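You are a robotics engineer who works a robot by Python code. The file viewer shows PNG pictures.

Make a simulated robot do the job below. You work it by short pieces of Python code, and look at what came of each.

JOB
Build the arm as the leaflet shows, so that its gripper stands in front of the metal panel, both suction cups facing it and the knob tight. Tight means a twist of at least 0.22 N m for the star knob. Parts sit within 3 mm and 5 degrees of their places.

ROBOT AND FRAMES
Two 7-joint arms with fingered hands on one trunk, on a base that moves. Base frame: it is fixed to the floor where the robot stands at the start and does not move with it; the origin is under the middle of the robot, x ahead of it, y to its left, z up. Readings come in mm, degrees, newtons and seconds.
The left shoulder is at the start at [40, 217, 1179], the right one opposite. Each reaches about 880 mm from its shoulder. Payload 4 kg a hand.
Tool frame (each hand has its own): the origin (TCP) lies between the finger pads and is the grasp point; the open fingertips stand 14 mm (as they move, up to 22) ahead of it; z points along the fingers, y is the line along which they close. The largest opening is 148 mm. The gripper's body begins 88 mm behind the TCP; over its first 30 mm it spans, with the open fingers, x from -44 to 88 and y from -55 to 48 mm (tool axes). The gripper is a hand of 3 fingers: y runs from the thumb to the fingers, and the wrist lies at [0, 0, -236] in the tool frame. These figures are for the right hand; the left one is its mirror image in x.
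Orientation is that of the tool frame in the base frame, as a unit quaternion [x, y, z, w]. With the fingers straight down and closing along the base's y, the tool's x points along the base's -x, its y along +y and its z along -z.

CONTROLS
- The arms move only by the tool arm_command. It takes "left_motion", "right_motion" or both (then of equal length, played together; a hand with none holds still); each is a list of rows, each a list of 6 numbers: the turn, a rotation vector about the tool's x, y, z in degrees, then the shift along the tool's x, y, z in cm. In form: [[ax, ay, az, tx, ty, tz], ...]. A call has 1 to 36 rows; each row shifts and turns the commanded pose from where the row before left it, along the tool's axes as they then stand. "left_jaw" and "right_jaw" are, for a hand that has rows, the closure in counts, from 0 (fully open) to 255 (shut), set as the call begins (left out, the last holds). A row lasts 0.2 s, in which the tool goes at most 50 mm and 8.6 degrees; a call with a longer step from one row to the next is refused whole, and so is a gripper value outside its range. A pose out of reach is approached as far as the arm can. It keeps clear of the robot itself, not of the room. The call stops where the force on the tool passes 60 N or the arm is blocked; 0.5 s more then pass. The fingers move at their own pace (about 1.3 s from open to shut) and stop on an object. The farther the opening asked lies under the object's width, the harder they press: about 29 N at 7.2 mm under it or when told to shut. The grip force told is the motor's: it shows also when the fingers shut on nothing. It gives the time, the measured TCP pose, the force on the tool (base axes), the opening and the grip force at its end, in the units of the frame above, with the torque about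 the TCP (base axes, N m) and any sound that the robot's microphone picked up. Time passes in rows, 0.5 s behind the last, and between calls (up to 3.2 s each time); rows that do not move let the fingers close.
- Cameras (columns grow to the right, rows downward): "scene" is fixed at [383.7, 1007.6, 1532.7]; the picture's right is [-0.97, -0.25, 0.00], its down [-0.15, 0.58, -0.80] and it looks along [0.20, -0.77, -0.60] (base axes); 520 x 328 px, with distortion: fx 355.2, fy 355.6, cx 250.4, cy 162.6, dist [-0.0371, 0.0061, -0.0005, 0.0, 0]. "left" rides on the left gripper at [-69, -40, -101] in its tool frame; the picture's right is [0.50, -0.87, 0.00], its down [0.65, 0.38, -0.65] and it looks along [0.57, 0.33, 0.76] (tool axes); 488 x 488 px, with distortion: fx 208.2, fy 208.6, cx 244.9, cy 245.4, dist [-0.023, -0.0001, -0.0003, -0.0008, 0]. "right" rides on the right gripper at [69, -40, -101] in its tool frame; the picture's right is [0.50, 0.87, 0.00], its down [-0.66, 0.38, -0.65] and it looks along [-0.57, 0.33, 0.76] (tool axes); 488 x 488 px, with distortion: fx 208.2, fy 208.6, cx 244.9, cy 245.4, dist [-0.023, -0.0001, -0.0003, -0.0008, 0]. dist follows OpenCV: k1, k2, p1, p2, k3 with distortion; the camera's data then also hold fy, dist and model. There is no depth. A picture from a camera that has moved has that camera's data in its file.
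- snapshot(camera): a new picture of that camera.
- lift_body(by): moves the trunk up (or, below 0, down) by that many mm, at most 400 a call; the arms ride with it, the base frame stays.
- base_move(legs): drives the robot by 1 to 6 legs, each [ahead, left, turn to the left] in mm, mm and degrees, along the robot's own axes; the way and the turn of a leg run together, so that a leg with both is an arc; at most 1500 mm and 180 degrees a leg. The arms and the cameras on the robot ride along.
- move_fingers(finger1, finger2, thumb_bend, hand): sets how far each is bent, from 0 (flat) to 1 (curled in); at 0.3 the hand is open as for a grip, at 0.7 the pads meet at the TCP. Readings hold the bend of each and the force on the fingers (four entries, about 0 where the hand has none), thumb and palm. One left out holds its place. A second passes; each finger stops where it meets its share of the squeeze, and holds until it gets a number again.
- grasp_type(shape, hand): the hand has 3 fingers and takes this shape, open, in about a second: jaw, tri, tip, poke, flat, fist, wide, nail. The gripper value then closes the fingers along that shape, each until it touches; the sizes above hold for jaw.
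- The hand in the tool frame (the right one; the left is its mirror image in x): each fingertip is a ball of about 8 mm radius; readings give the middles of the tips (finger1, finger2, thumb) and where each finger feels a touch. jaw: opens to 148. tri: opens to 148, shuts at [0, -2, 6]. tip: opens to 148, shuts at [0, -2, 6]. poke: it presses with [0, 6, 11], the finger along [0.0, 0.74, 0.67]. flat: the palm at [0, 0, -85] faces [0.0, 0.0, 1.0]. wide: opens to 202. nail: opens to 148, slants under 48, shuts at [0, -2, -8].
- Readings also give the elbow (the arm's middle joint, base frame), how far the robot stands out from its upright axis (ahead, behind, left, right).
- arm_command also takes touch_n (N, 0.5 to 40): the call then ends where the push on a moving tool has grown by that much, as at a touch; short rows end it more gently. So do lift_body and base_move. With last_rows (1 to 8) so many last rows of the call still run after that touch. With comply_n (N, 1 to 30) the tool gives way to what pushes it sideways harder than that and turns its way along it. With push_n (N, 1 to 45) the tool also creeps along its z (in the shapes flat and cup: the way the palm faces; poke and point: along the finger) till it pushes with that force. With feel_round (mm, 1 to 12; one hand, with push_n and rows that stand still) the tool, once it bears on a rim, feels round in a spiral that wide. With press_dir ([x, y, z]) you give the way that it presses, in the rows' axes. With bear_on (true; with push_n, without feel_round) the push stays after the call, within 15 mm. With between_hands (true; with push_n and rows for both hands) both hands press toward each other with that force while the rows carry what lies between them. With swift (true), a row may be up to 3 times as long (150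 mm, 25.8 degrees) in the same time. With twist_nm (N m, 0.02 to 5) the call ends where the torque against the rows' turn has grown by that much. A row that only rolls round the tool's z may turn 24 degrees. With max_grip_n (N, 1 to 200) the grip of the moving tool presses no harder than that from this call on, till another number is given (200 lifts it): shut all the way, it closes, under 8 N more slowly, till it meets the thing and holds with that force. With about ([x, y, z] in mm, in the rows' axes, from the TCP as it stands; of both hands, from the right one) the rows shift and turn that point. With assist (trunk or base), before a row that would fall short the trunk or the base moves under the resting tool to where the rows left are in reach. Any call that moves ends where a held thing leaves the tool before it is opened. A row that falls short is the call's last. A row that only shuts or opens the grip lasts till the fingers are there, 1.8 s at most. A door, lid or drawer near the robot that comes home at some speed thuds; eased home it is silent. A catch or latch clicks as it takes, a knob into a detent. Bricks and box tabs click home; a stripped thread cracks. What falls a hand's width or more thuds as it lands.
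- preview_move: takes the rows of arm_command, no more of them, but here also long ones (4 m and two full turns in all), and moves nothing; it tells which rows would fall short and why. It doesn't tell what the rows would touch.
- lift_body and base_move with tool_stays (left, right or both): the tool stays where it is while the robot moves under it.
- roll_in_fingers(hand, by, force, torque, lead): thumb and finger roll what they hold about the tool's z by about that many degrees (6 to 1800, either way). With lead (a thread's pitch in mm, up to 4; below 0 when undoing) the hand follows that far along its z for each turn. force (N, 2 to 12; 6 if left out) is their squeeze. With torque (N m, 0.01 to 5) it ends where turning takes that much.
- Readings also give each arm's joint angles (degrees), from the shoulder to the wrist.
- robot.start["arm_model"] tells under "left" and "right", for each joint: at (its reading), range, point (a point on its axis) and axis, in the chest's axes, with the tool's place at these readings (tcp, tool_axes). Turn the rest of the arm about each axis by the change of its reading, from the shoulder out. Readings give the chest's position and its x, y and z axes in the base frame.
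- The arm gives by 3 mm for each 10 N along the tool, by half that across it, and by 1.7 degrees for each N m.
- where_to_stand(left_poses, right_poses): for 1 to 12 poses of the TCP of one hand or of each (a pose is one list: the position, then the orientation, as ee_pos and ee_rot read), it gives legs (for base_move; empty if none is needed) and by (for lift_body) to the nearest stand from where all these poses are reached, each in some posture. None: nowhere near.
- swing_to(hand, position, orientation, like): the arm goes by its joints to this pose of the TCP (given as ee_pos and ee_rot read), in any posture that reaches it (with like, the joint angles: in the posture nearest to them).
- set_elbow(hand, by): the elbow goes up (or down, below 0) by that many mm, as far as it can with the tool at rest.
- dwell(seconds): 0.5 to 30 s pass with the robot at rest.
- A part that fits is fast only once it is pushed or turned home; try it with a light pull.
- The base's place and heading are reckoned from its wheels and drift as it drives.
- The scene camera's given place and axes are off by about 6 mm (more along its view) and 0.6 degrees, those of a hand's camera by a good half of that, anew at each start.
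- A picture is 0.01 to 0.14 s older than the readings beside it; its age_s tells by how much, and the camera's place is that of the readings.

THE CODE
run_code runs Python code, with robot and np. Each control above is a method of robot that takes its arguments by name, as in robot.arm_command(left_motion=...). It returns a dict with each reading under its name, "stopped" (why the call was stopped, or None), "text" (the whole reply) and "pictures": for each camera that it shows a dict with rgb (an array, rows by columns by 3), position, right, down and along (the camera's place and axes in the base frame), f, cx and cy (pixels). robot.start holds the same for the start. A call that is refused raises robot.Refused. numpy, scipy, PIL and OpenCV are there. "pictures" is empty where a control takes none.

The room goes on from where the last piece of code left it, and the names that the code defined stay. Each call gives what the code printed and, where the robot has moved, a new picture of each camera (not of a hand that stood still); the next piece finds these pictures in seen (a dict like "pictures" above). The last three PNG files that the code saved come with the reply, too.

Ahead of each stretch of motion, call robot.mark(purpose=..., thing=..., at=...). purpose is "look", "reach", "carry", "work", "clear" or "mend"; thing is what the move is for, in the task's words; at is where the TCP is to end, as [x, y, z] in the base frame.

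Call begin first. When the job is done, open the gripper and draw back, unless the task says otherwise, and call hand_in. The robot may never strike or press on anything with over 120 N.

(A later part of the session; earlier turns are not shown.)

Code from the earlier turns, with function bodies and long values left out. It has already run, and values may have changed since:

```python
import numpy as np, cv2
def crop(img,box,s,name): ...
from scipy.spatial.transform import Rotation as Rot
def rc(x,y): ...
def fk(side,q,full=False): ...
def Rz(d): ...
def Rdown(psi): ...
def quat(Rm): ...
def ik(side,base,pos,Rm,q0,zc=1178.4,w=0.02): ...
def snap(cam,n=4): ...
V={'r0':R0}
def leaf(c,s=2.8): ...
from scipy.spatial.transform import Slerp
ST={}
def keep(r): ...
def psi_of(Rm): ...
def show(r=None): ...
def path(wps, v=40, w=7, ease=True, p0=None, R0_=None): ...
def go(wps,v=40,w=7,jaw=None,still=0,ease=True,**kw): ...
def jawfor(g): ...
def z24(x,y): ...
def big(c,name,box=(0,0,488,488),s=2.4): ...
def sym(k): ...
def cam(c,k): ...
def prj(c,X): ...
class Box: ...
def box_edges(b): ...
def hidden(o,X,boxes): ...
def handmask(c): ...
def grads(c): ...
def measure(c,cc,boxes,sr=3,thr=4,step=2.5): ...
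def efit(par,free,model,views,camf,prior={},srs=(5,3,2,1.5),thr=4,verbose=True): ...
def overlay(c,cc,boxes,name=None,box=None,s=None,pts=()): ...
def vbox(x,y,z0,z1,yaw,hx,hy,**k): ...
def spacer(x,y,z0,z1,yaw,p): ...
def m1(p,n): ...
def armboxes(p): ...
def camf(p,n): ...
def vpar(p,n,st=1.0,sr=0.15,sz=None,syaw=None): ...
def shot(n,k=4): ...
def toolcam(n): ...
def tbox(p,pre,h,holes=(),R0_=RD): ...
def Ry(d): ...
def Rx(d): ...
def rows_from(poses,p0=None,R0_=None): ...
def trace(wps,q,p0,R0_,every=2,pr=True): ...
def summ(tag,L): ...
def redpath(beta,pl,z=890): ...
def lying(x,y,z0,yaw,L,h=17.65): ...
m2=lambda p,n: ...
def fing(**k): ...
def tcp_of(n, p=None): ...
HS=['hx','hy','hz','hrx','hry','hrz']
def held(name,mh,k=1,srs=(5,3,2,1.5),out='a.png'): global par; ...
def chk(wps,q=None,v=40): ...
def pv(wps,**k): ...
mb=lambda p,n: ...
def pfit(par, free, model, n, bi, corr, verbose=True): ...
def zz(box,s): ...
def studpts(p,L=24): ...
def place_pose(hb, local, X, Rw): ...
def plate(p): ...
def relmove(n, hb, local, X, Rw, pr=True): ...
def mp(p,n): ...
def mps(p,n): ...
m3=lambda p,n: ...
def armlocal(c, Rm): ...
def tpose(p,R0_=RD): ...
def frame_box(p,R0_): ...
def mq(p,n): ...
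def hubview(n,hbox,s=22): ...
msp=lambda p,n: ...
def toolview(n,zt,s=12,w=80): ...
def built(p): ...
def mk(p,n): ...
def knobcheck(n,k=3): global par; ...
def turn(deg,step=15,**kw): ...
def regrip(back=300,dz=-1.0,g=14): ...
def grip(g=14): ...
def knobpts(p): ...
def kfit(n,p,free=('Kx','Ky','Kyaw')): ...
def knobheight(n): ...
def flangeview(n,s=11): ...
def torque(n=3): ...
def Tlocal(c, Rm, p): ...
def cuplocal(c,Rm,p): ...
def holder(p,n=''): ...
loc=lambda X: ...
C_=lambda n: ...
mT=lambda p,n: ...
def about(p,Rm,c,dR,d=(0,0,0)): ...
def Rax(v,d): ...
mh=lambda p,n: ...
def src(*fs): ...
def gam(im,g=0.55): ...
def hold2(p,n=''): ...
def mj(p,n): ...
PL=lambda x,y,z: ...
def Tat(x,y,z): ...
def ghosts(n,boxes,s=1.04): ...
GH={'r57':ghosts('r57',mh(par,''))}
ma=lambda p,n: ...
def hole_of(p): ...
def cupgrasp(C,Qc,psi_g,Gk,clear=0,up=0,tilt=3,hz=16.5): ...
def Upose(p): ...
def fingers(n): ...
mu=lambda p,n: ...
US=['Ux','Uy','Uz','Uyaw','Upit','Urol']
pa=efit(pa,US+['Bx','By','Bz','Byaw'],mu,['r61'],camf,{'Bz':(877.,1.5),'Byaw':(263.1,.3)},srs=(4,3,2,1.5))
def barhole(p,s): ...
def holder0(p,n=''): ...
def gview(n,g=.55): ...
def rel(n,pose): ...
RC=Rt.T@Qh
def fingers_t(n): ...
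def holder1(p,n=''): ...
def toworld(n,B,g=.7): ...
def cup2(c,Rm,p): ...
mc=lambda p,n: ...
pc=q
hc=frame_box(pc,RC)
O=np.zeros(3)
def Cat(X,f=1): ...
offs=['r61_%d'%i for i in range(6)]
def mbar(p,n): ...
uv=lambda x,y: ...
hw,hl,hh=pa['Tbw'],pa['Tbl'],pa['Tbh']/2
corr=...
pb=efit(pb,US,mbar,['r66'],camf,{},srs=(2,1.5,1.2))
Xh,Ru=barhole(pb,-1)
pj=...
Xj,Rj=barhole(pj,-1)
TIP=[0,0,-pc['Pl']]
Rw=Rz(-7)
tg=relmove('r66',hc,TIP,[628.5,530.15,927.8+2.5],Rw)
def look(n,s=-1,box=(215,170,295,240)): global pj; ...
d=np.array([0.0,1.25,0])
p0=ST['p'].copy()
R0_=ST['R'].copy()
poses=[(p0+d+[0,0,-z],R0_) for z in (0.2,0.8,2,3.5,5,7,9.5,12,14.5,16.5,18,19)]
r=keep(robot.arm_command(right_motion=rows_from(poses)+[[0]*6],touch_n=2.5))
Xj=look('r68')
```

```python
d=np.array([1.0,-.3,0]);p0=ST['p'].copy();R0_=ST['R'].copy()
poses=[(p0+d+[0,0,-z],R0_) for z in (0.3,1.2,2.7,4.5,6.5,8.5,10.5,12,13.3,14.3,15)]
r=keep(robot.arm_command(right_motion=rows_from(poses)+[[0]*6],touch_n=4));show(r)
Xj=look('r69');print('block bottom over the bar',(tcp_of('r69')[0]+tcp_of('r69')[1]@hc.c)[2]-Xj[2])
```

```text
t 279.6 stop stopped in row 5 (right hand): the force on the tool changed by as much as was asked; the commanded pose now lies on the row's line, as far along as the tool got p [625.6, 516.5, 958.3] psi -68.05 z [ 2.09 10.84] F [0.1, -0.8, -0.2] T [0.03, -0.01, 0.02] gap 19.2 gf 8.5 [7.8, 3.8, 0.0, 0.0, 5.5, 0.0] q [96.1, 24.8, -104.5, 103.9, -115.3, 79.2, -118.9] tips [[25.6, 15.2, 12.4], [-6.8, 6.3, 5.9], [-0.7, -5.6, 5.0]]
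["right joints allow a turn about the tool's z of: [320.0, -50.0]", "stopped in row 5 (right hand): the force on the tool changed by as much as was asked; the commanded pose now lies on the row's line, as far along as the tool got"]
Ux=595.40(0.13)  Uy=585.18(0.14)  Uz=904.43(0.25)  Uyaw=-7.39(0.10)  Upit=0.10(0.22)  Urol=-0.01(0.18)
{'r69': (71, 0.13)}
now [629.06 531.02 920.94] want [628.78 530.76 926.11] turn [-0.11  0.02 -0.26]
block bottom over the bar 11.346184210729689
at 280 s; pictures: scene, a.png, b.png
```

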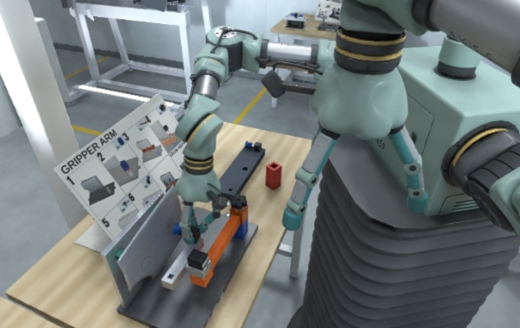

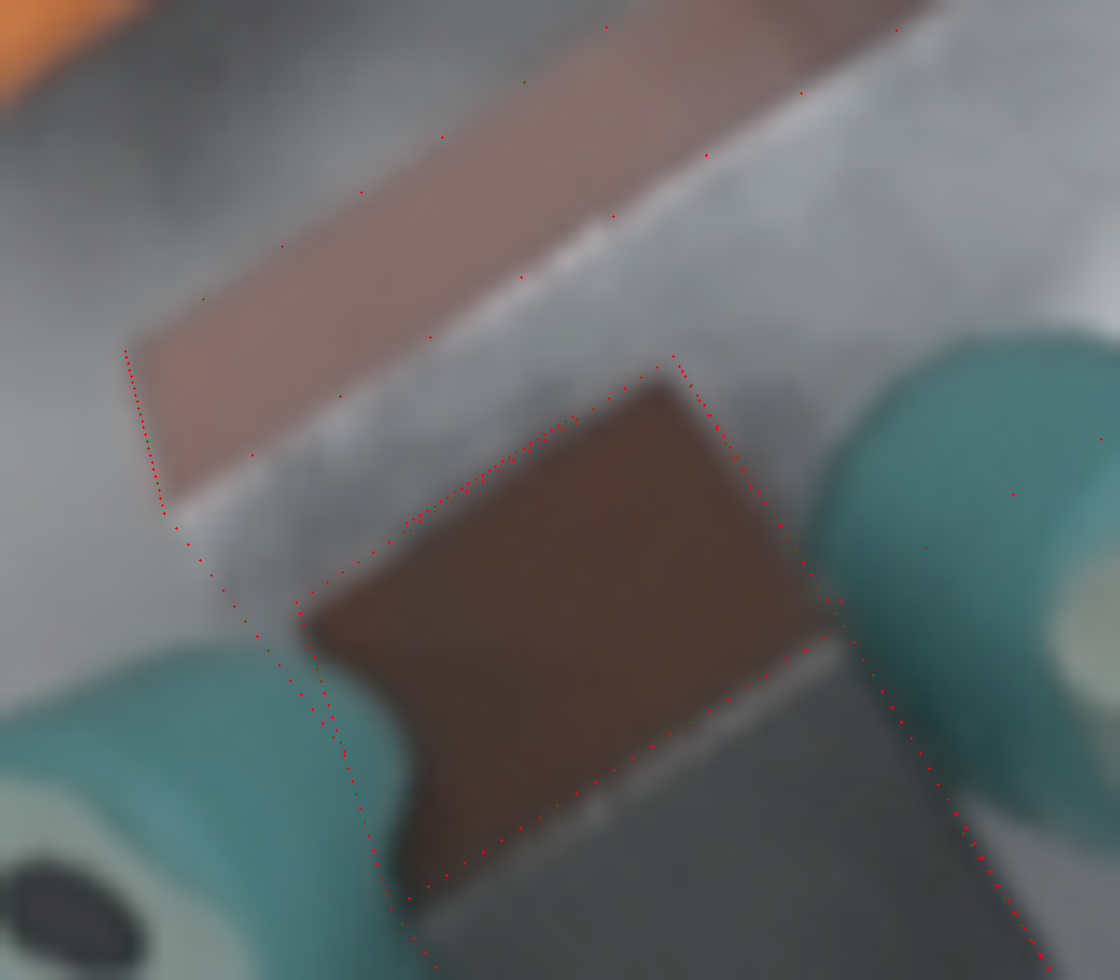

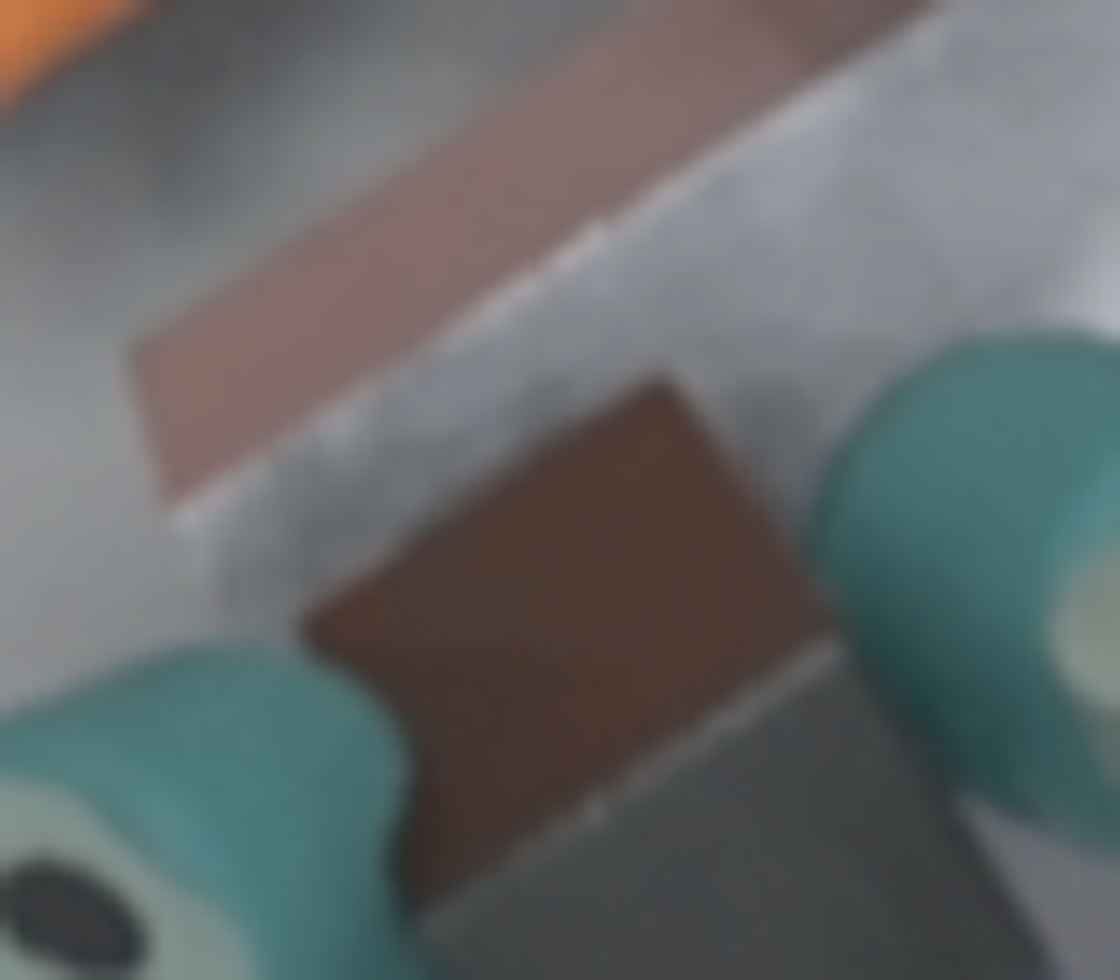

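```python
robot.mark(purpose='work',thing='press the first suction cup home',at=[625.6,516.5,947.])
dn=[float(x) for x in ST['R'].T@np.array([0,0,-1.])]
r=keep(robot.arm_command(right_motion=[[0]*6]*10,push_n=6,comply_n=1.5,press_dir=dn));show(r)
Xj=look('r70');print('block bottom over the bar',(tcp_of('r70')[0]+tcp_of('r70')[1]@hc.c)[2]-Xj[2])
```

```text
t 281.8 stop None p [626.3, 516.7, 953.6] psi -68.05 z [ 2.25 10.87] F [0.8, -0.4, 3.5] T [0.05, -0.02, 0.0] gap 19.2 gf 8.3 [7.8, 4.5, 0.1, 0.0, 5.7, 0.1] q [95.5, 24.6, -104.8, 103.7, -115.9, 78.7, -118.5] tips [[25.6, 15.2, 12.4], [-6.8, 6.3, 5.9], [-0.7, -5.6, 5.0]]
["right joints allow a turn about the tool's z of: [320.0, -60.0]"]
Ux=595.55(0.14)  Uy=584.93(0.18)  Uz=904.82(0.30)  Uyaw=-7.26(0.15)  Upit=0.40(0.28)  Urol=0.20(0.30)
{'r70': (71, 0.11)}
now [629.19 530.72 914.93] want [629.16 530.5  926.11] turn [ 0.03  0.3  -0.09]
block bottom over the bar 5.337800418923507
at 282 s; pictures: scene, right, a.png, b.png
```

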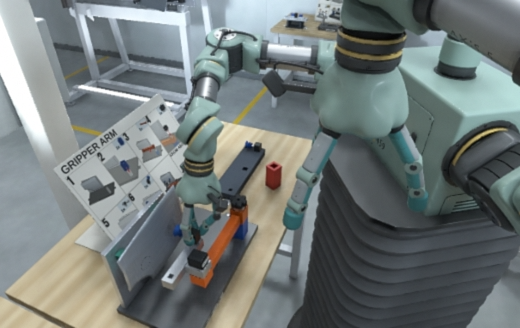

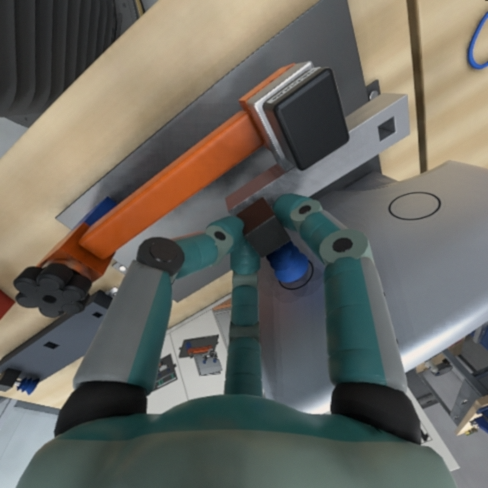

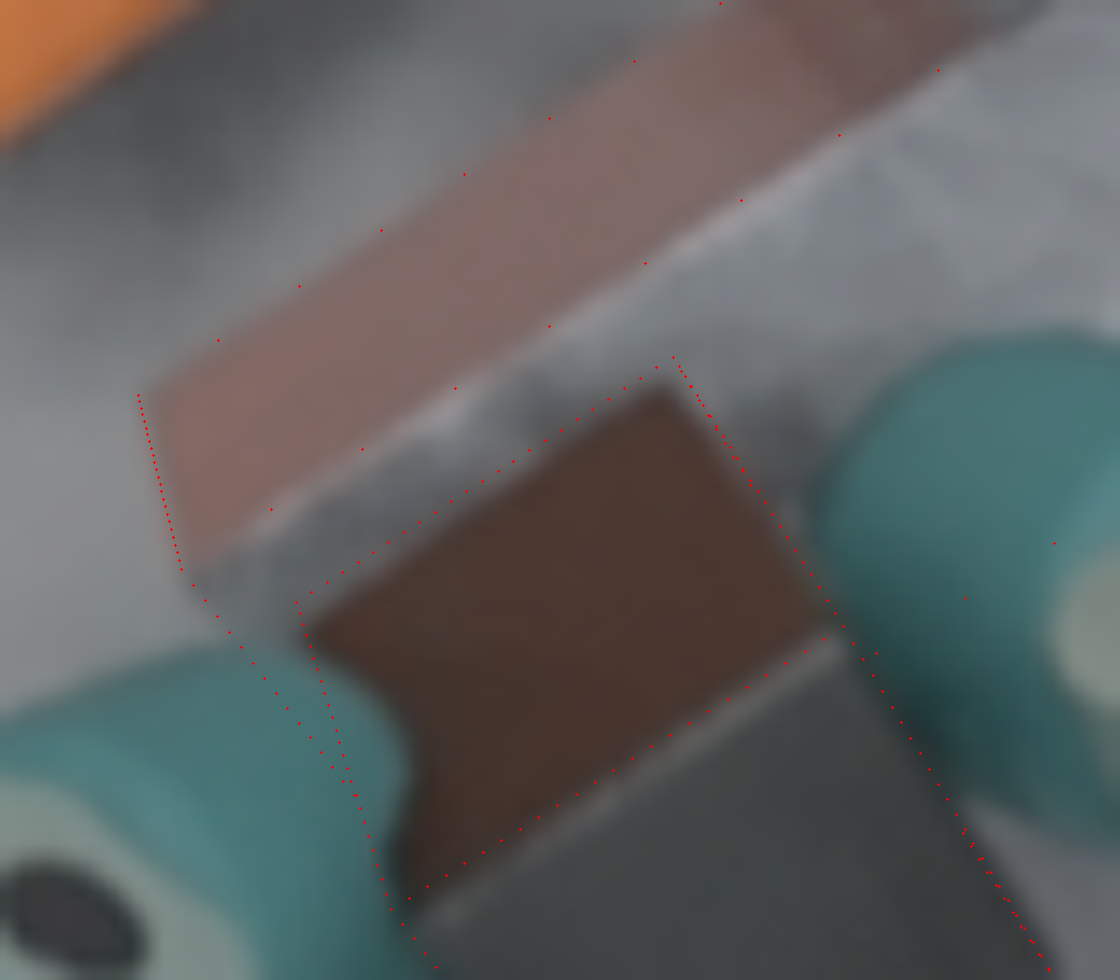

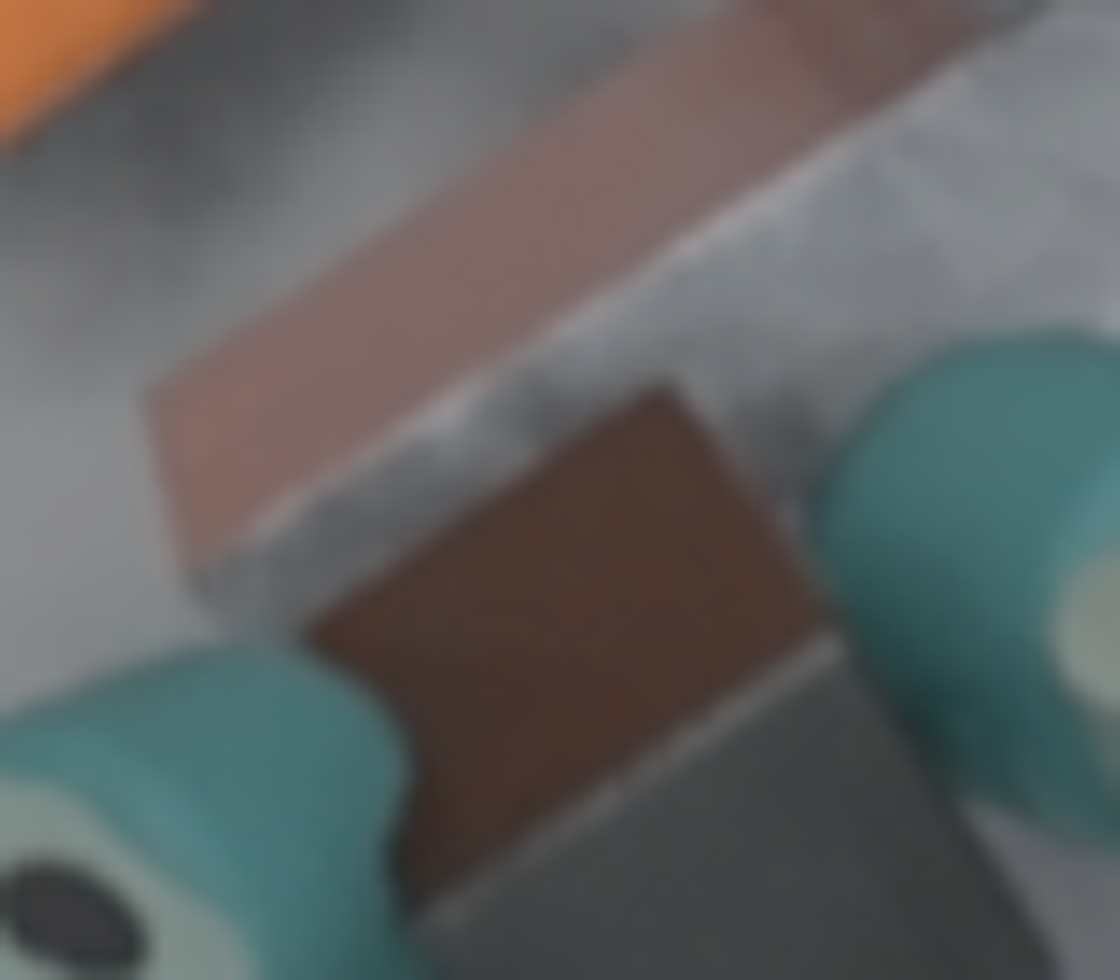

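```python
dn=[float(x) for x in ST['R'].T@np.array([0,0,-1.])]
r=keep(robot.arm_command(right_motion=[[0]*6]*13,push_n=7,comply_n=1.5,press_dir=dn));show(r)
def look2(n,s=-1,box=(215,170,295,240)):
    global pj,pc,hc
    shot(n,6);V[n+'g']=gview(n);nt=toolcam(n+'g');GH[nt]=fingers_t(n)
    mc2=lambda p,n:cuplocal(*tpose(p,RC),p)+GH.get(n,[])
    pc=efit(pc,HS,mc2,[nt],camf,{k:(pc[k],1.5) for k in HS},srs=(2,1.5),thr=2);hc=frame_box(pc,RC)
    GH[n]=fingers(n)+toworld(n,cup2(*tpose(pc,RC),pc),1.)
    pj=efit(pj,US,mbar,[n],camf,dict(Upit=(0,.6),Urol=(0,.6),Uz=(904.7,1.)),srs=(3,2,1.5,1.2))
    Xj,Rj=barhole(pj,s);relmove(n,hc,O,Xj,Rj)
    pt,Rt=tcp_of(n);B=[Box(pt+Rt@b.c,Rt@b.R,b.h,ghost=b.ghost) for b in cup2(*tpose(pc,RC),pc)]
    overlay(gview(n,.7),camf(pj,n),mbar(pj,n)[:3]+B,'a.png',box,14);crop(gview(n,.7)['rgb'],box,14,'b.png');return Xj
Xj=look2('r71')
```

```text
t 284.6 stop None p [625.9, 516.7, 950.3] psi -68.21 z [ 2.39 11.05] F [0.6, -1.6, 5.8] T [0.05, -0.02, -0.02] gap 19.2 gf 9.3 [7.5, 5.1, 0.0, 0.0, 6.0, 0.0] q [95.2, 24.7, -104.8, 103.8, -116.2, 78.4, -118.4] tips [[25.6, 15.2, 12.4], [-6.8, 6.3, 5.9], [-0.7, -5.6, 5.0]]
["right joints allow a turn about the tool's z of: [320.0, -60.0]"]
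hx=8.19(0.24)  hy=6.87(0.21)  hz=21.37(0.43)  hrx=4.03(0.32)  hry=-7.60(0.55)  hrz=-3.06(0.70)
{'r71gt': (40, 0.09)}
Ux=594.65(0.15)  Uy=583.14(0.20)  Uz=904.80(0.33)  Uyaw=-6.97(0.18)  Upit=0.46(0.28)  Urol=1.20(0.39)
{'r71': (70, 0.12)}
now [628.43 528.51 932.06] want [628.5  528.51 925.17] turn [ 1.95  1.59 -1.39]
at 285 s; pictures: scene, a.png, b.png
```

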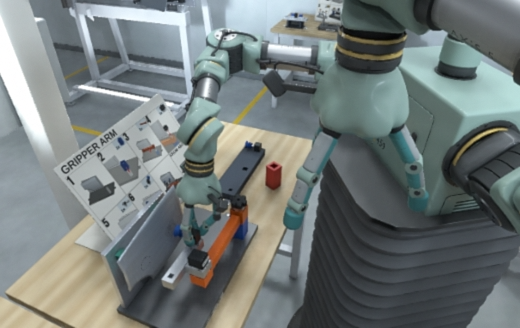

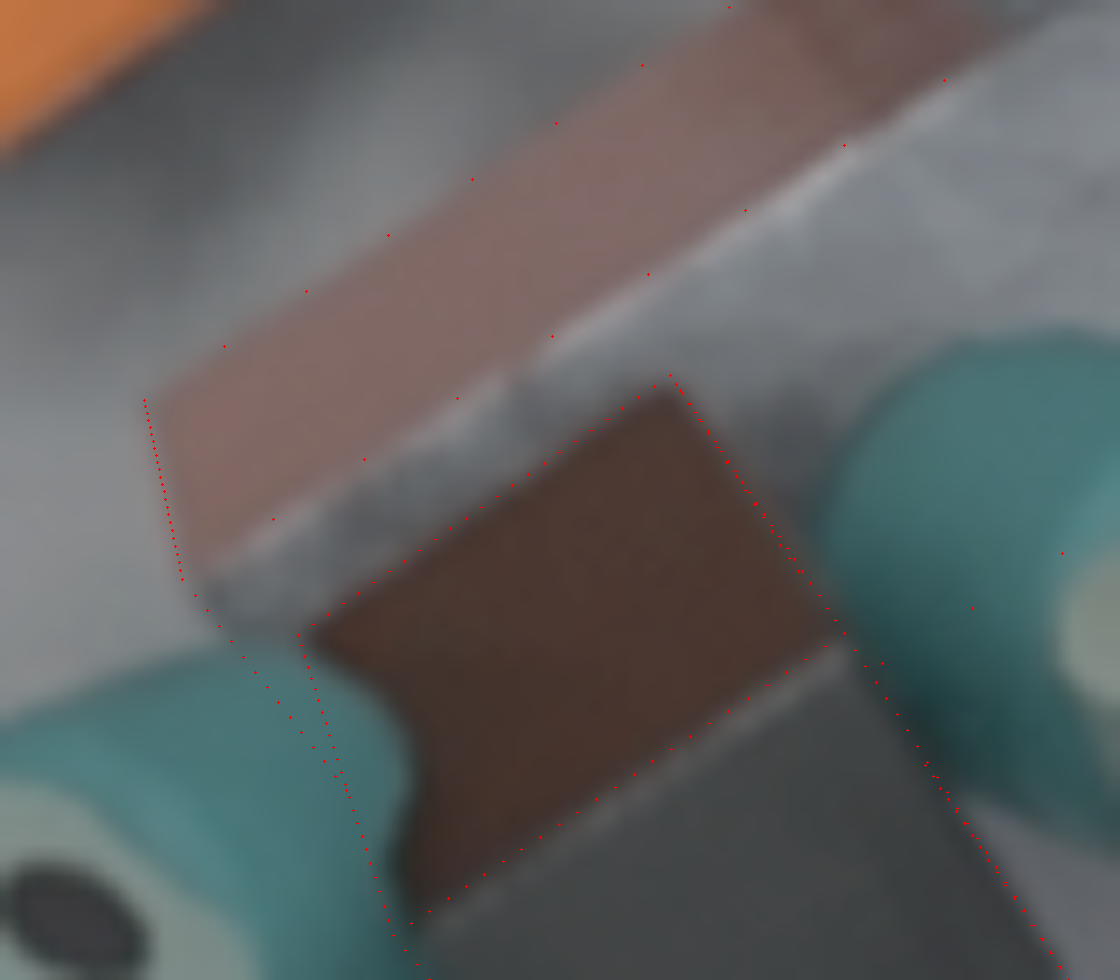

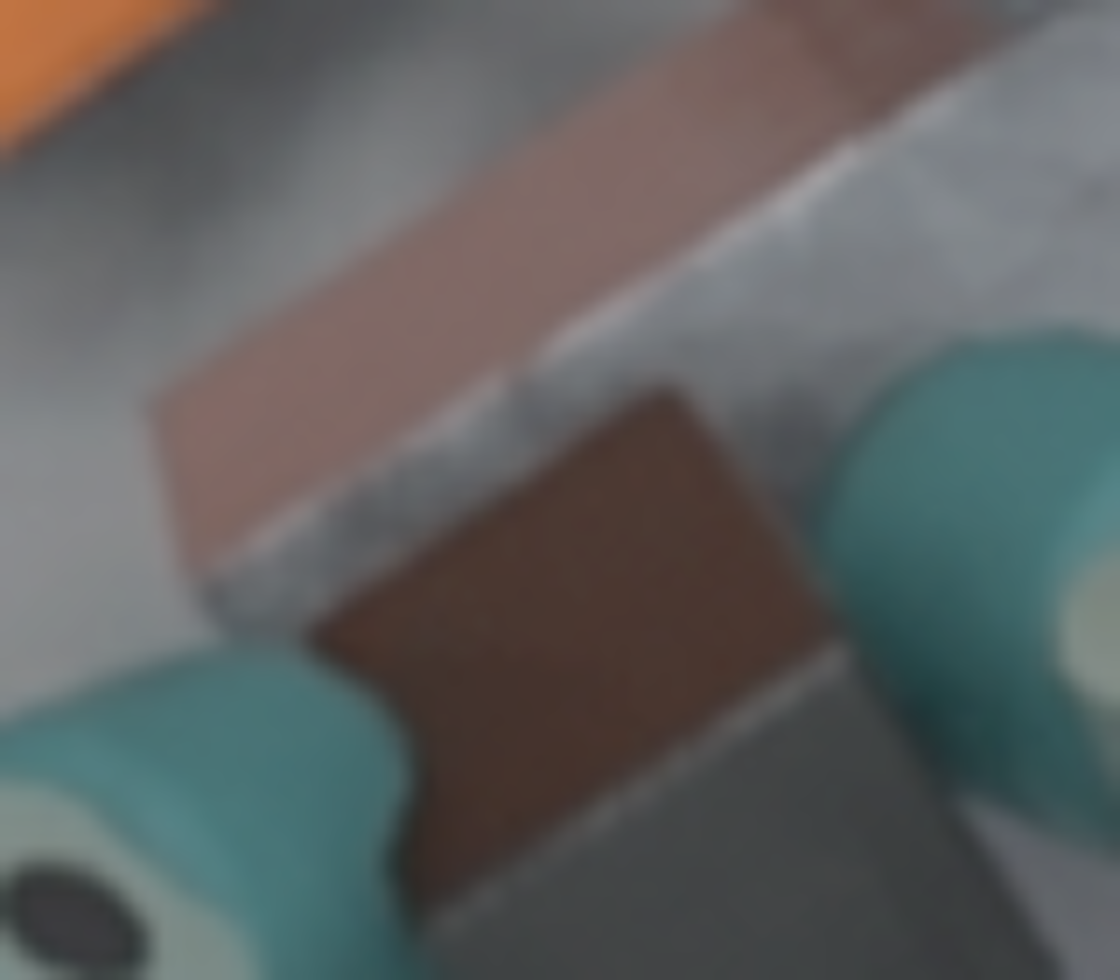

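```python
fing(finger1=0.52)
Xj=look2('r72')
V['s72']=snap('scene',4);crop(gam(V['s72']['rgb'],.7),(150,205,240,300),11,'c.png')
```

```text
t 285.6 stop None p [624.9, 516.1, 948.0] psi -68.05 z [ 2.31 10.96] F [-0.1, 0.3, -0.1] T [-0.01, 0.0, -0.04] gap 30.7 gf 0.0 [0.1, 0.1, 0.1, 0.0, 0.1, 0.0] q [95.0, 24.5, -105.0, 103.7, -116.2, 78.4, -118.4] tips [[35.4, 20.6, 7.3], [-6.6, 3.6, 6.7], [0.7, -8.2, 6.2]]
  bend [0.52, 0.7, 0.7] touch None
hx=10.89(0.30)  hy=4.72(0.33)  hz=17.69(0.65)  hrx=8.88(1.69)  hry=-5.73(0.99)  hrz=-3.82(0.53)
{'r72gt': (43, 0.29)}
Ux=594.52(0.16)  Uy=584.30(0.20)  Uz=905.11(0.31)  Uyaw=-6.73(0.14)  Upit=0.25(0.26)  Urol=0.03(0.28)
{'r72': (68, 0.12)}
now [624.47 531.3  934.57] want [628.58 530.25 926.66] turn [ 1.25 -3.63 -2.76]
at 286 s; pictures: scene, right, a.png, b.png, c.png
```

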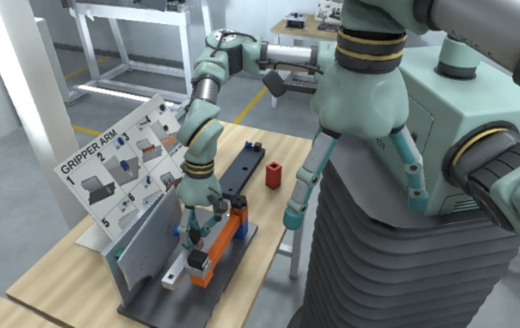

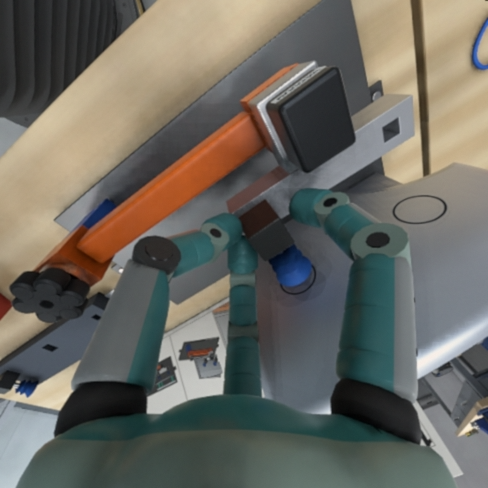

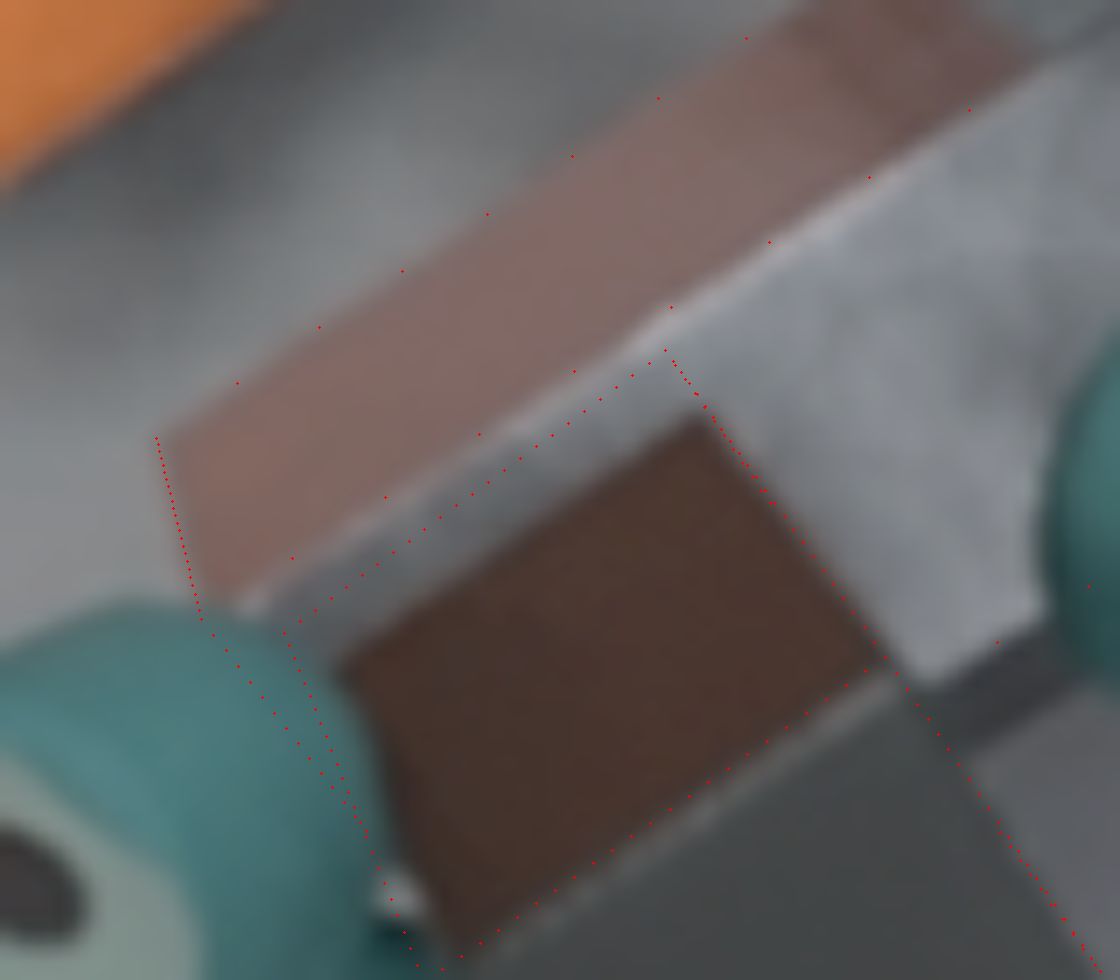

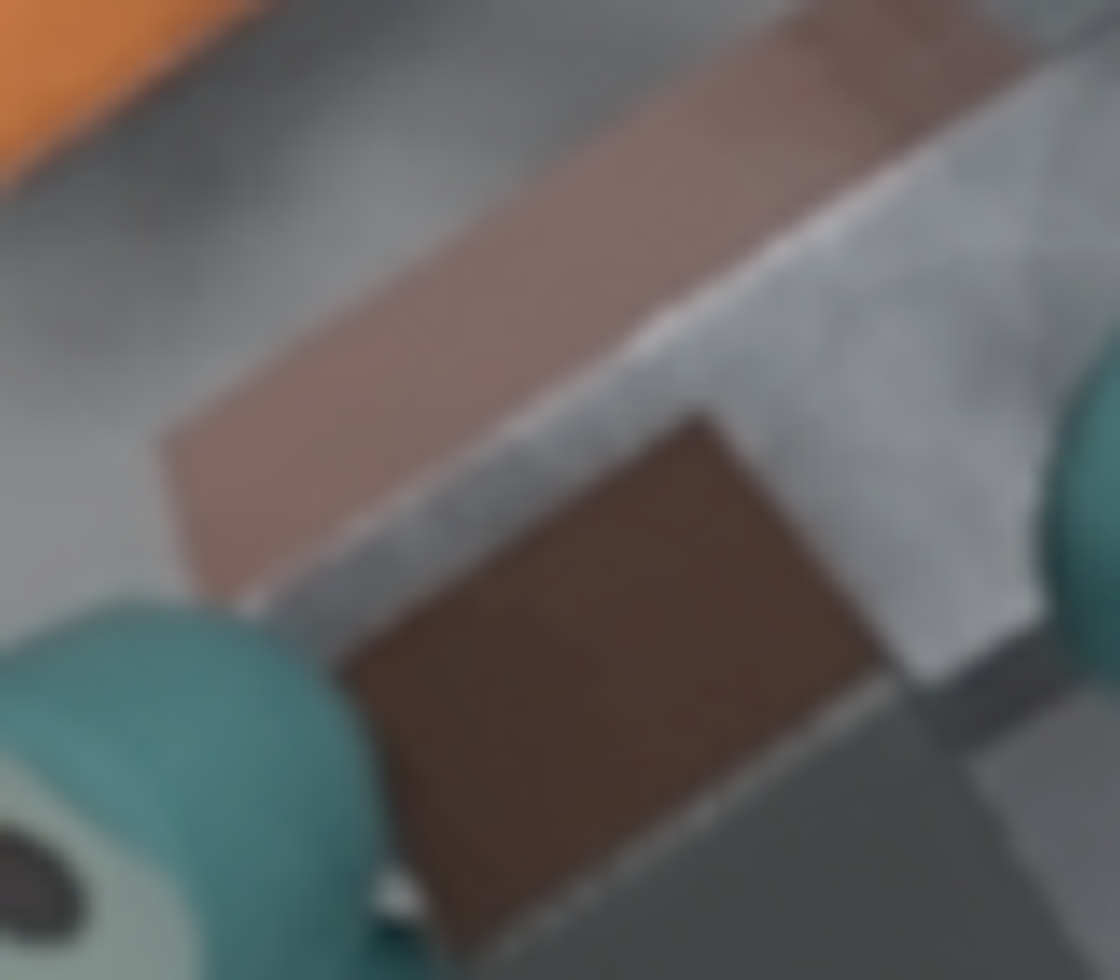

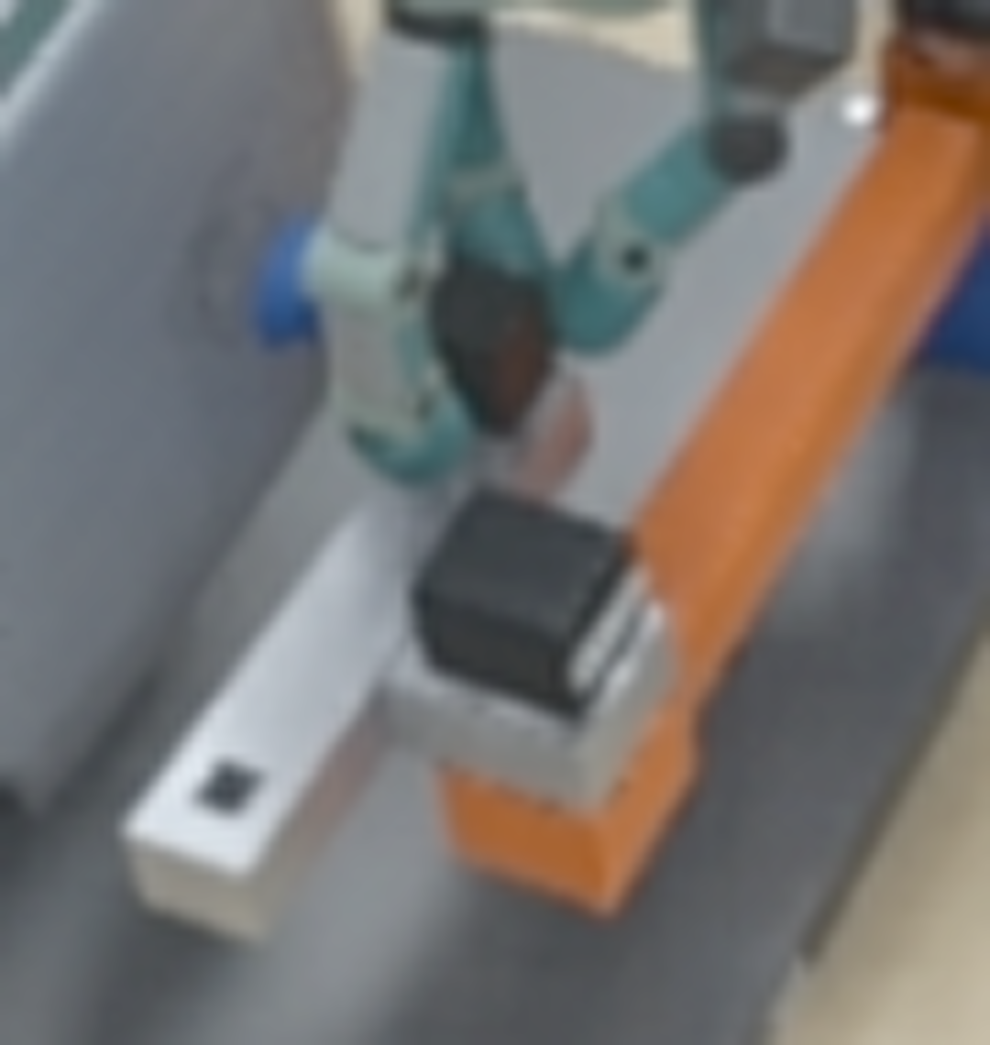

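```python
def cupon(p,s):
    X,Ru=barhole(p,s);k='g%d'%(s>0);Rc=Ru@Rz(p[k+'yaw'])@Ry(p[k+'pit'])@Rx(p[k+'rol'])
    return X+Ru[:,2]*p[k],Rc
def mfin(p,n):
    B=Tlocal(*Upose(p),p);L=[B[1]]+[Box(b.c,b.R,np.array(b.h)+g,ghost=True) for b,g in ((B[0],.5),(B[2],2.5))]
    for s in p['on']: L+=cuplocal(*cupon(p,s),p)
    return L+GH.get(n,[])
pf=dict(pj);pf.update(on=[-1],Cl=10.68,Cw=10.62,Ch=27.73)
for k in ('g0','g1'): pf.update({k:4,k+'yaw':0,k+'pit':0,k+'rol':0})
GH['r72g']=fingers('r72')
cs=lambda k:[k,k+'yaw',k+'pit',k+'rol']
cp=lambda k:{k+'yaw':(0,1),k+'pit':(0,1),k+'rol':(0,1)}
pf=efit(pf,US+cs('g0'),mfin,['r72g'],camf,dict(cp('g0'),Upit=(0,.6),Urol=(0,.6),Uz=(904.7,1.)),srs=(3,2,1.5,1.2),thr=3)
overlay(V['r72g'],camf(pf,'r72g'),mfin(pf,'r72g'),'a.png',(215,170,325,300),8)
```

```text
Ux=594.55(0.14)  Uy=584.46(0.16)  Uz=905.09(0.30)  Uyaw=-6.84(0.11)  Upit=0.17(0.25)  Urol=-0.22(0.23)  g0=6.66(0.31)  g0yaw=0.93(0.49)  g0pit=-1.91(0.37)  g0rol=-2.42(0.54)
{'r72g': (119, 0.13)}
at 286 s; pictures: a.png
```

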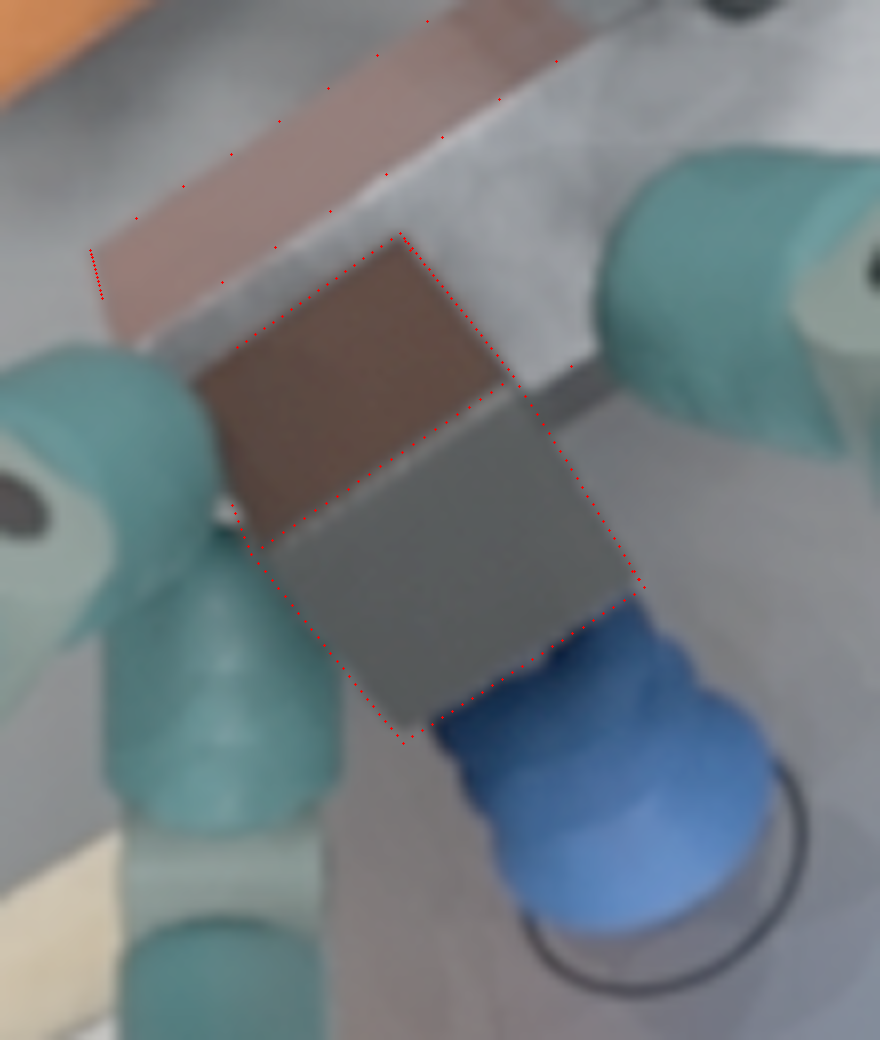

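```python
cc_,Rc_=cupon(pf,-1);top=cc_+Rc_[:,2]*pf['Ch'];print(top)
Rup=Rdown(-67)
tg=rel('r72',(top+[0,0,14+6],Rup));print(tg[0])
p0=ST['p'].copy();R0_=ST['R'].copy();Rh=Slerp([0,1],Rot.from_matrix([R0_,tg[1]]))
go([(p0+[0,-1.2,6],R0_),(p0+[0.5,0,22],Rh(.2).as_matrix()),(np.r_[p0[0]+1.5,p0[1]+5,tg[0][2]+1],Rh(.5).as_matrix())],v=10,w=4,ease=False)
go([tg],v=4,w=2,jaw=255,still=2,ease=False)
shot('r73',6);V['r73g']=gview('r73');GH['r73g']=fingers('r73')
pf=efit(pf,US+cs('g0'),mfin,['r73g'],camf,dict(cp('g0'),Upit=(0,.6),Urol=(0,.6),Uz=(904.7,1.)),srs=(3,2,1.5,1.2),thr=3)
overlay(V['r73g'],camf(pf,'r73g'),mfin(pf,'r73g'),'a.png',(195,150,325,300),7)
cc_,Rc_=cupon(pf,-1);top=cc_+Rc_[:,2]*pf['Ch'];pt,Rt=tcp_of('r73');print('top in tool',Rt.T@(top-pt))
```

```text
[627.81 531.82 961.26]
[629.16 531.59 979.57]
t 286.7 stop None p [626.7, 521.3, 980.7] psi -67.54 z [1.28 5.62] F [-0.6, 0.8, 0.1] T [0.02, 0.01, 0.03] gap 31.5 gf 0.1 [0.1, 0.0, 0.0, 0.0, 0.1, 0.0] q [99.9, 20.5, -105.4, 98.6, -109.9, 85.2, -124.8] tips [[36.1, 20.0, 5.7], [-6.6, 3.6, 6.7], [0.7, -8.2, 6.2]]
["right joints allow a turn about the tool's z of: [330.0, -50.0]"]
t 288.3 stop None p [627.6, 532.3, 980.3] psi -67.57 z [0. 0.] F [-1.2, -0.3, 0.0] T [0.02, 0.0, 0.01] gap 3.3 gf 0.1 [0.1, 0.1, 0.0, 0.0, 0.1, 0.0] q [100.7, 15.1, -107.3, 90.5, -106.2, 90.0, -131.0] tips [[21.3, 11.7, 6.1], [-6.3, 5.5, 7.2], [0.5, -7.4, 6.7]]
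["right joints allow a turn about the tool's z of: [330.0, -40.0]"]
Ux=594.69(0.12)  Uy=584.86(0.14)  Uz=904.67(0.29)  Uyaw=-6.89(0.16)  Upit=0.79(0.29)  Urol=-0.62(0.40)  g0=5.34(0.46)  g0yaw=0.55(0.59)  g0pit=-1.49(0.59)  g0rol=-1.90(0.67)
{'r73g': (104, 0.18)}
top in tool [-0.71  1.45 21.28]
at 288 s; pictures: scene, right, a.png
```

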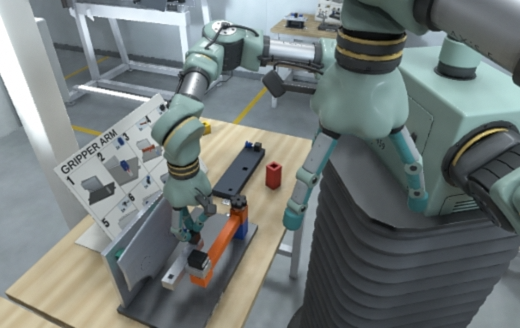

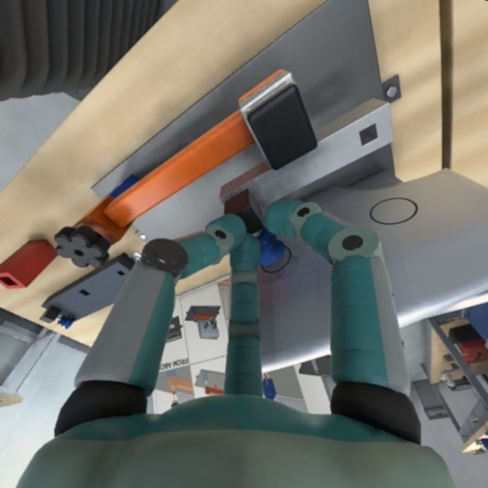

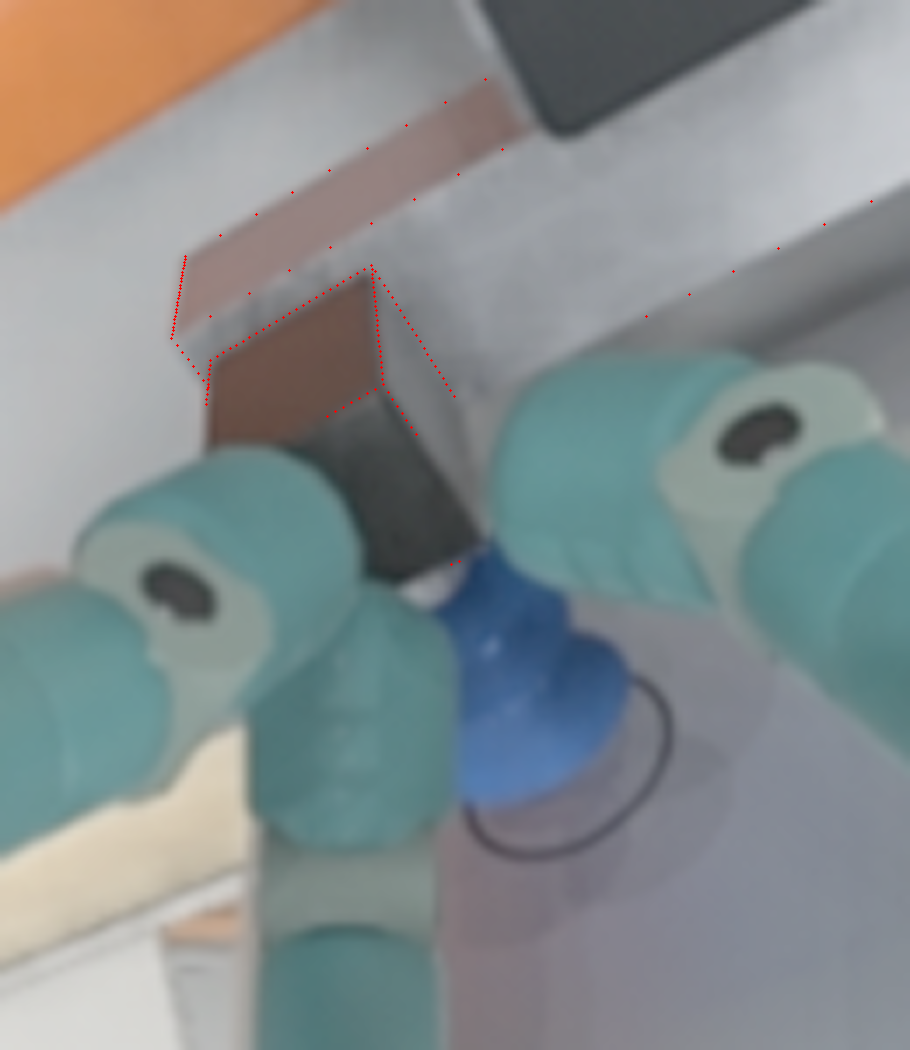

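```python
fing(finger1=0.70,finger2=0.70,thumb_bend=0.70)
go([(ST['p']+Rt@[-.7,1.2,0]+[0,0,-11],ST['R'])],v=3,w=2,touch_n=3,ease=False);print(ST['r'].get('right_touch'))
z0=ST['p'][2]
r=keep(robot.arm_command(right_motion=[[0]*6]*10,push_n=15));show(r);print(r.get('right_touch'),z0-ST['p'][2])
def chkcup(n,k,box=(195,150,325,300)):
    global pf
    shot(n,6);g=n+'g';V[g]=gview(n);GH[g]=fingers(n)
    pf=efit(pf,US+cs(k),mfin,[g],camf,dict(cp(k),Upit=(0,1),Urol=(0,1),Uz=(904.7,1.)),srs=(4,3,2,1.5,1.2),thr=3)
    overlay(V[g],camf(pf,g),mfin(pf,g),'a.png',box,7)
chkcup('r74','g0')
V['s74']=snap('scene',4);crop(gam(V['s74']['rgb'],.7),(150,205,240,300),11,'c.png')
```

```text
t 289.2 stop None p [627.6, 532.1, 980.3] psi -67.57 z [0. 0.] F [0.3, 0.6, -0.6] T [0.0, -0.03, -0.01] gap 0.2 gf 0.0 [0.1, 0.1, 0.1, 0.1, 0.0, 0.0] q [100.7, 15.2, -107.2, 90.5, -106.2, 90.0, -130.9] tips [[7.8, 4.3, 6.1], [-7.5, 4.3, 5.8], [0.4, -8.4, 5.7]]
  bend [0.69, 0.7, 0.7] touch None
t 290.6 stop stopped in row 4 (right hand): the force on the tool changed by as much as was asked; the commanded pose now lies on the row's line, as far along as the tool got p [629.2, 532.4, 972.0] psi -67.57 z [-0.1   0.06] F [-1.0, -0.2, 0.1] T [0.01, 0.01, 0.02] gap 0.0 gf 0.7 [0.1, 0.1, 0.0, 0.0, 1.3, 0.0] q [100.1, 15.2, -107.5, 90.4, -106.5, 89.4, -130.7] tips [[7.8, 4.3, 6.1], [-6.9, 5.6, 4.6], [0.4, -8.4, 5.7]]
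["right joints allow a turn about the tool's z of: [330.0, -40.0]", "stopped in row 4 (right hand): the force on the tool changed by as much as was asked; the commanded pose now lies on the row's line, as far along as the tool got"]
[None, None, [-1.5, -4.8, 9.8]]
t 293.1 stop None p [629.8, 530.1, 967.0] psi -67.16 z [0.19 0.29] F [0.8, -3.4, 18.3] T [-0.07, 0.1, 0.01] gap 0.0 gf 12.7 [4.0, 8.5, 0.0, 0.1, 12.4, 0.0] q [99.4, 15.0, -107.9, 90.0, -107.0, 88.8, -130.8] tips [[6.5, 3.3, 6.6], [-7.1, 4.1, 8.2], [-0.2, -8.0, 6.6]]
["right joints allow a turn about the tool's z of: [330.0, -40.0]", 'heard: snap']
[[6.0, -0.4, 12.8], [-6.2, 1.8, 13.7], [3.9, -8.4, 14.2]] 5.0
Ux=594.94(0.11)  Uy=583.08(0.14)  Uz=904.33(0.27)  Uyaw=-6.70(0.15)  Upit=1.14(0.27)  Urol=1.45(0.34)  g0=1.07(0.37)  g0yaw=-0.32(0.52)  g0pit=0.15(0.67)  g0rol=-0.30(0.64)
{'r74g': (100, 0.11)}
at 293 s; pictures: scene, right, a.png, c.png
```

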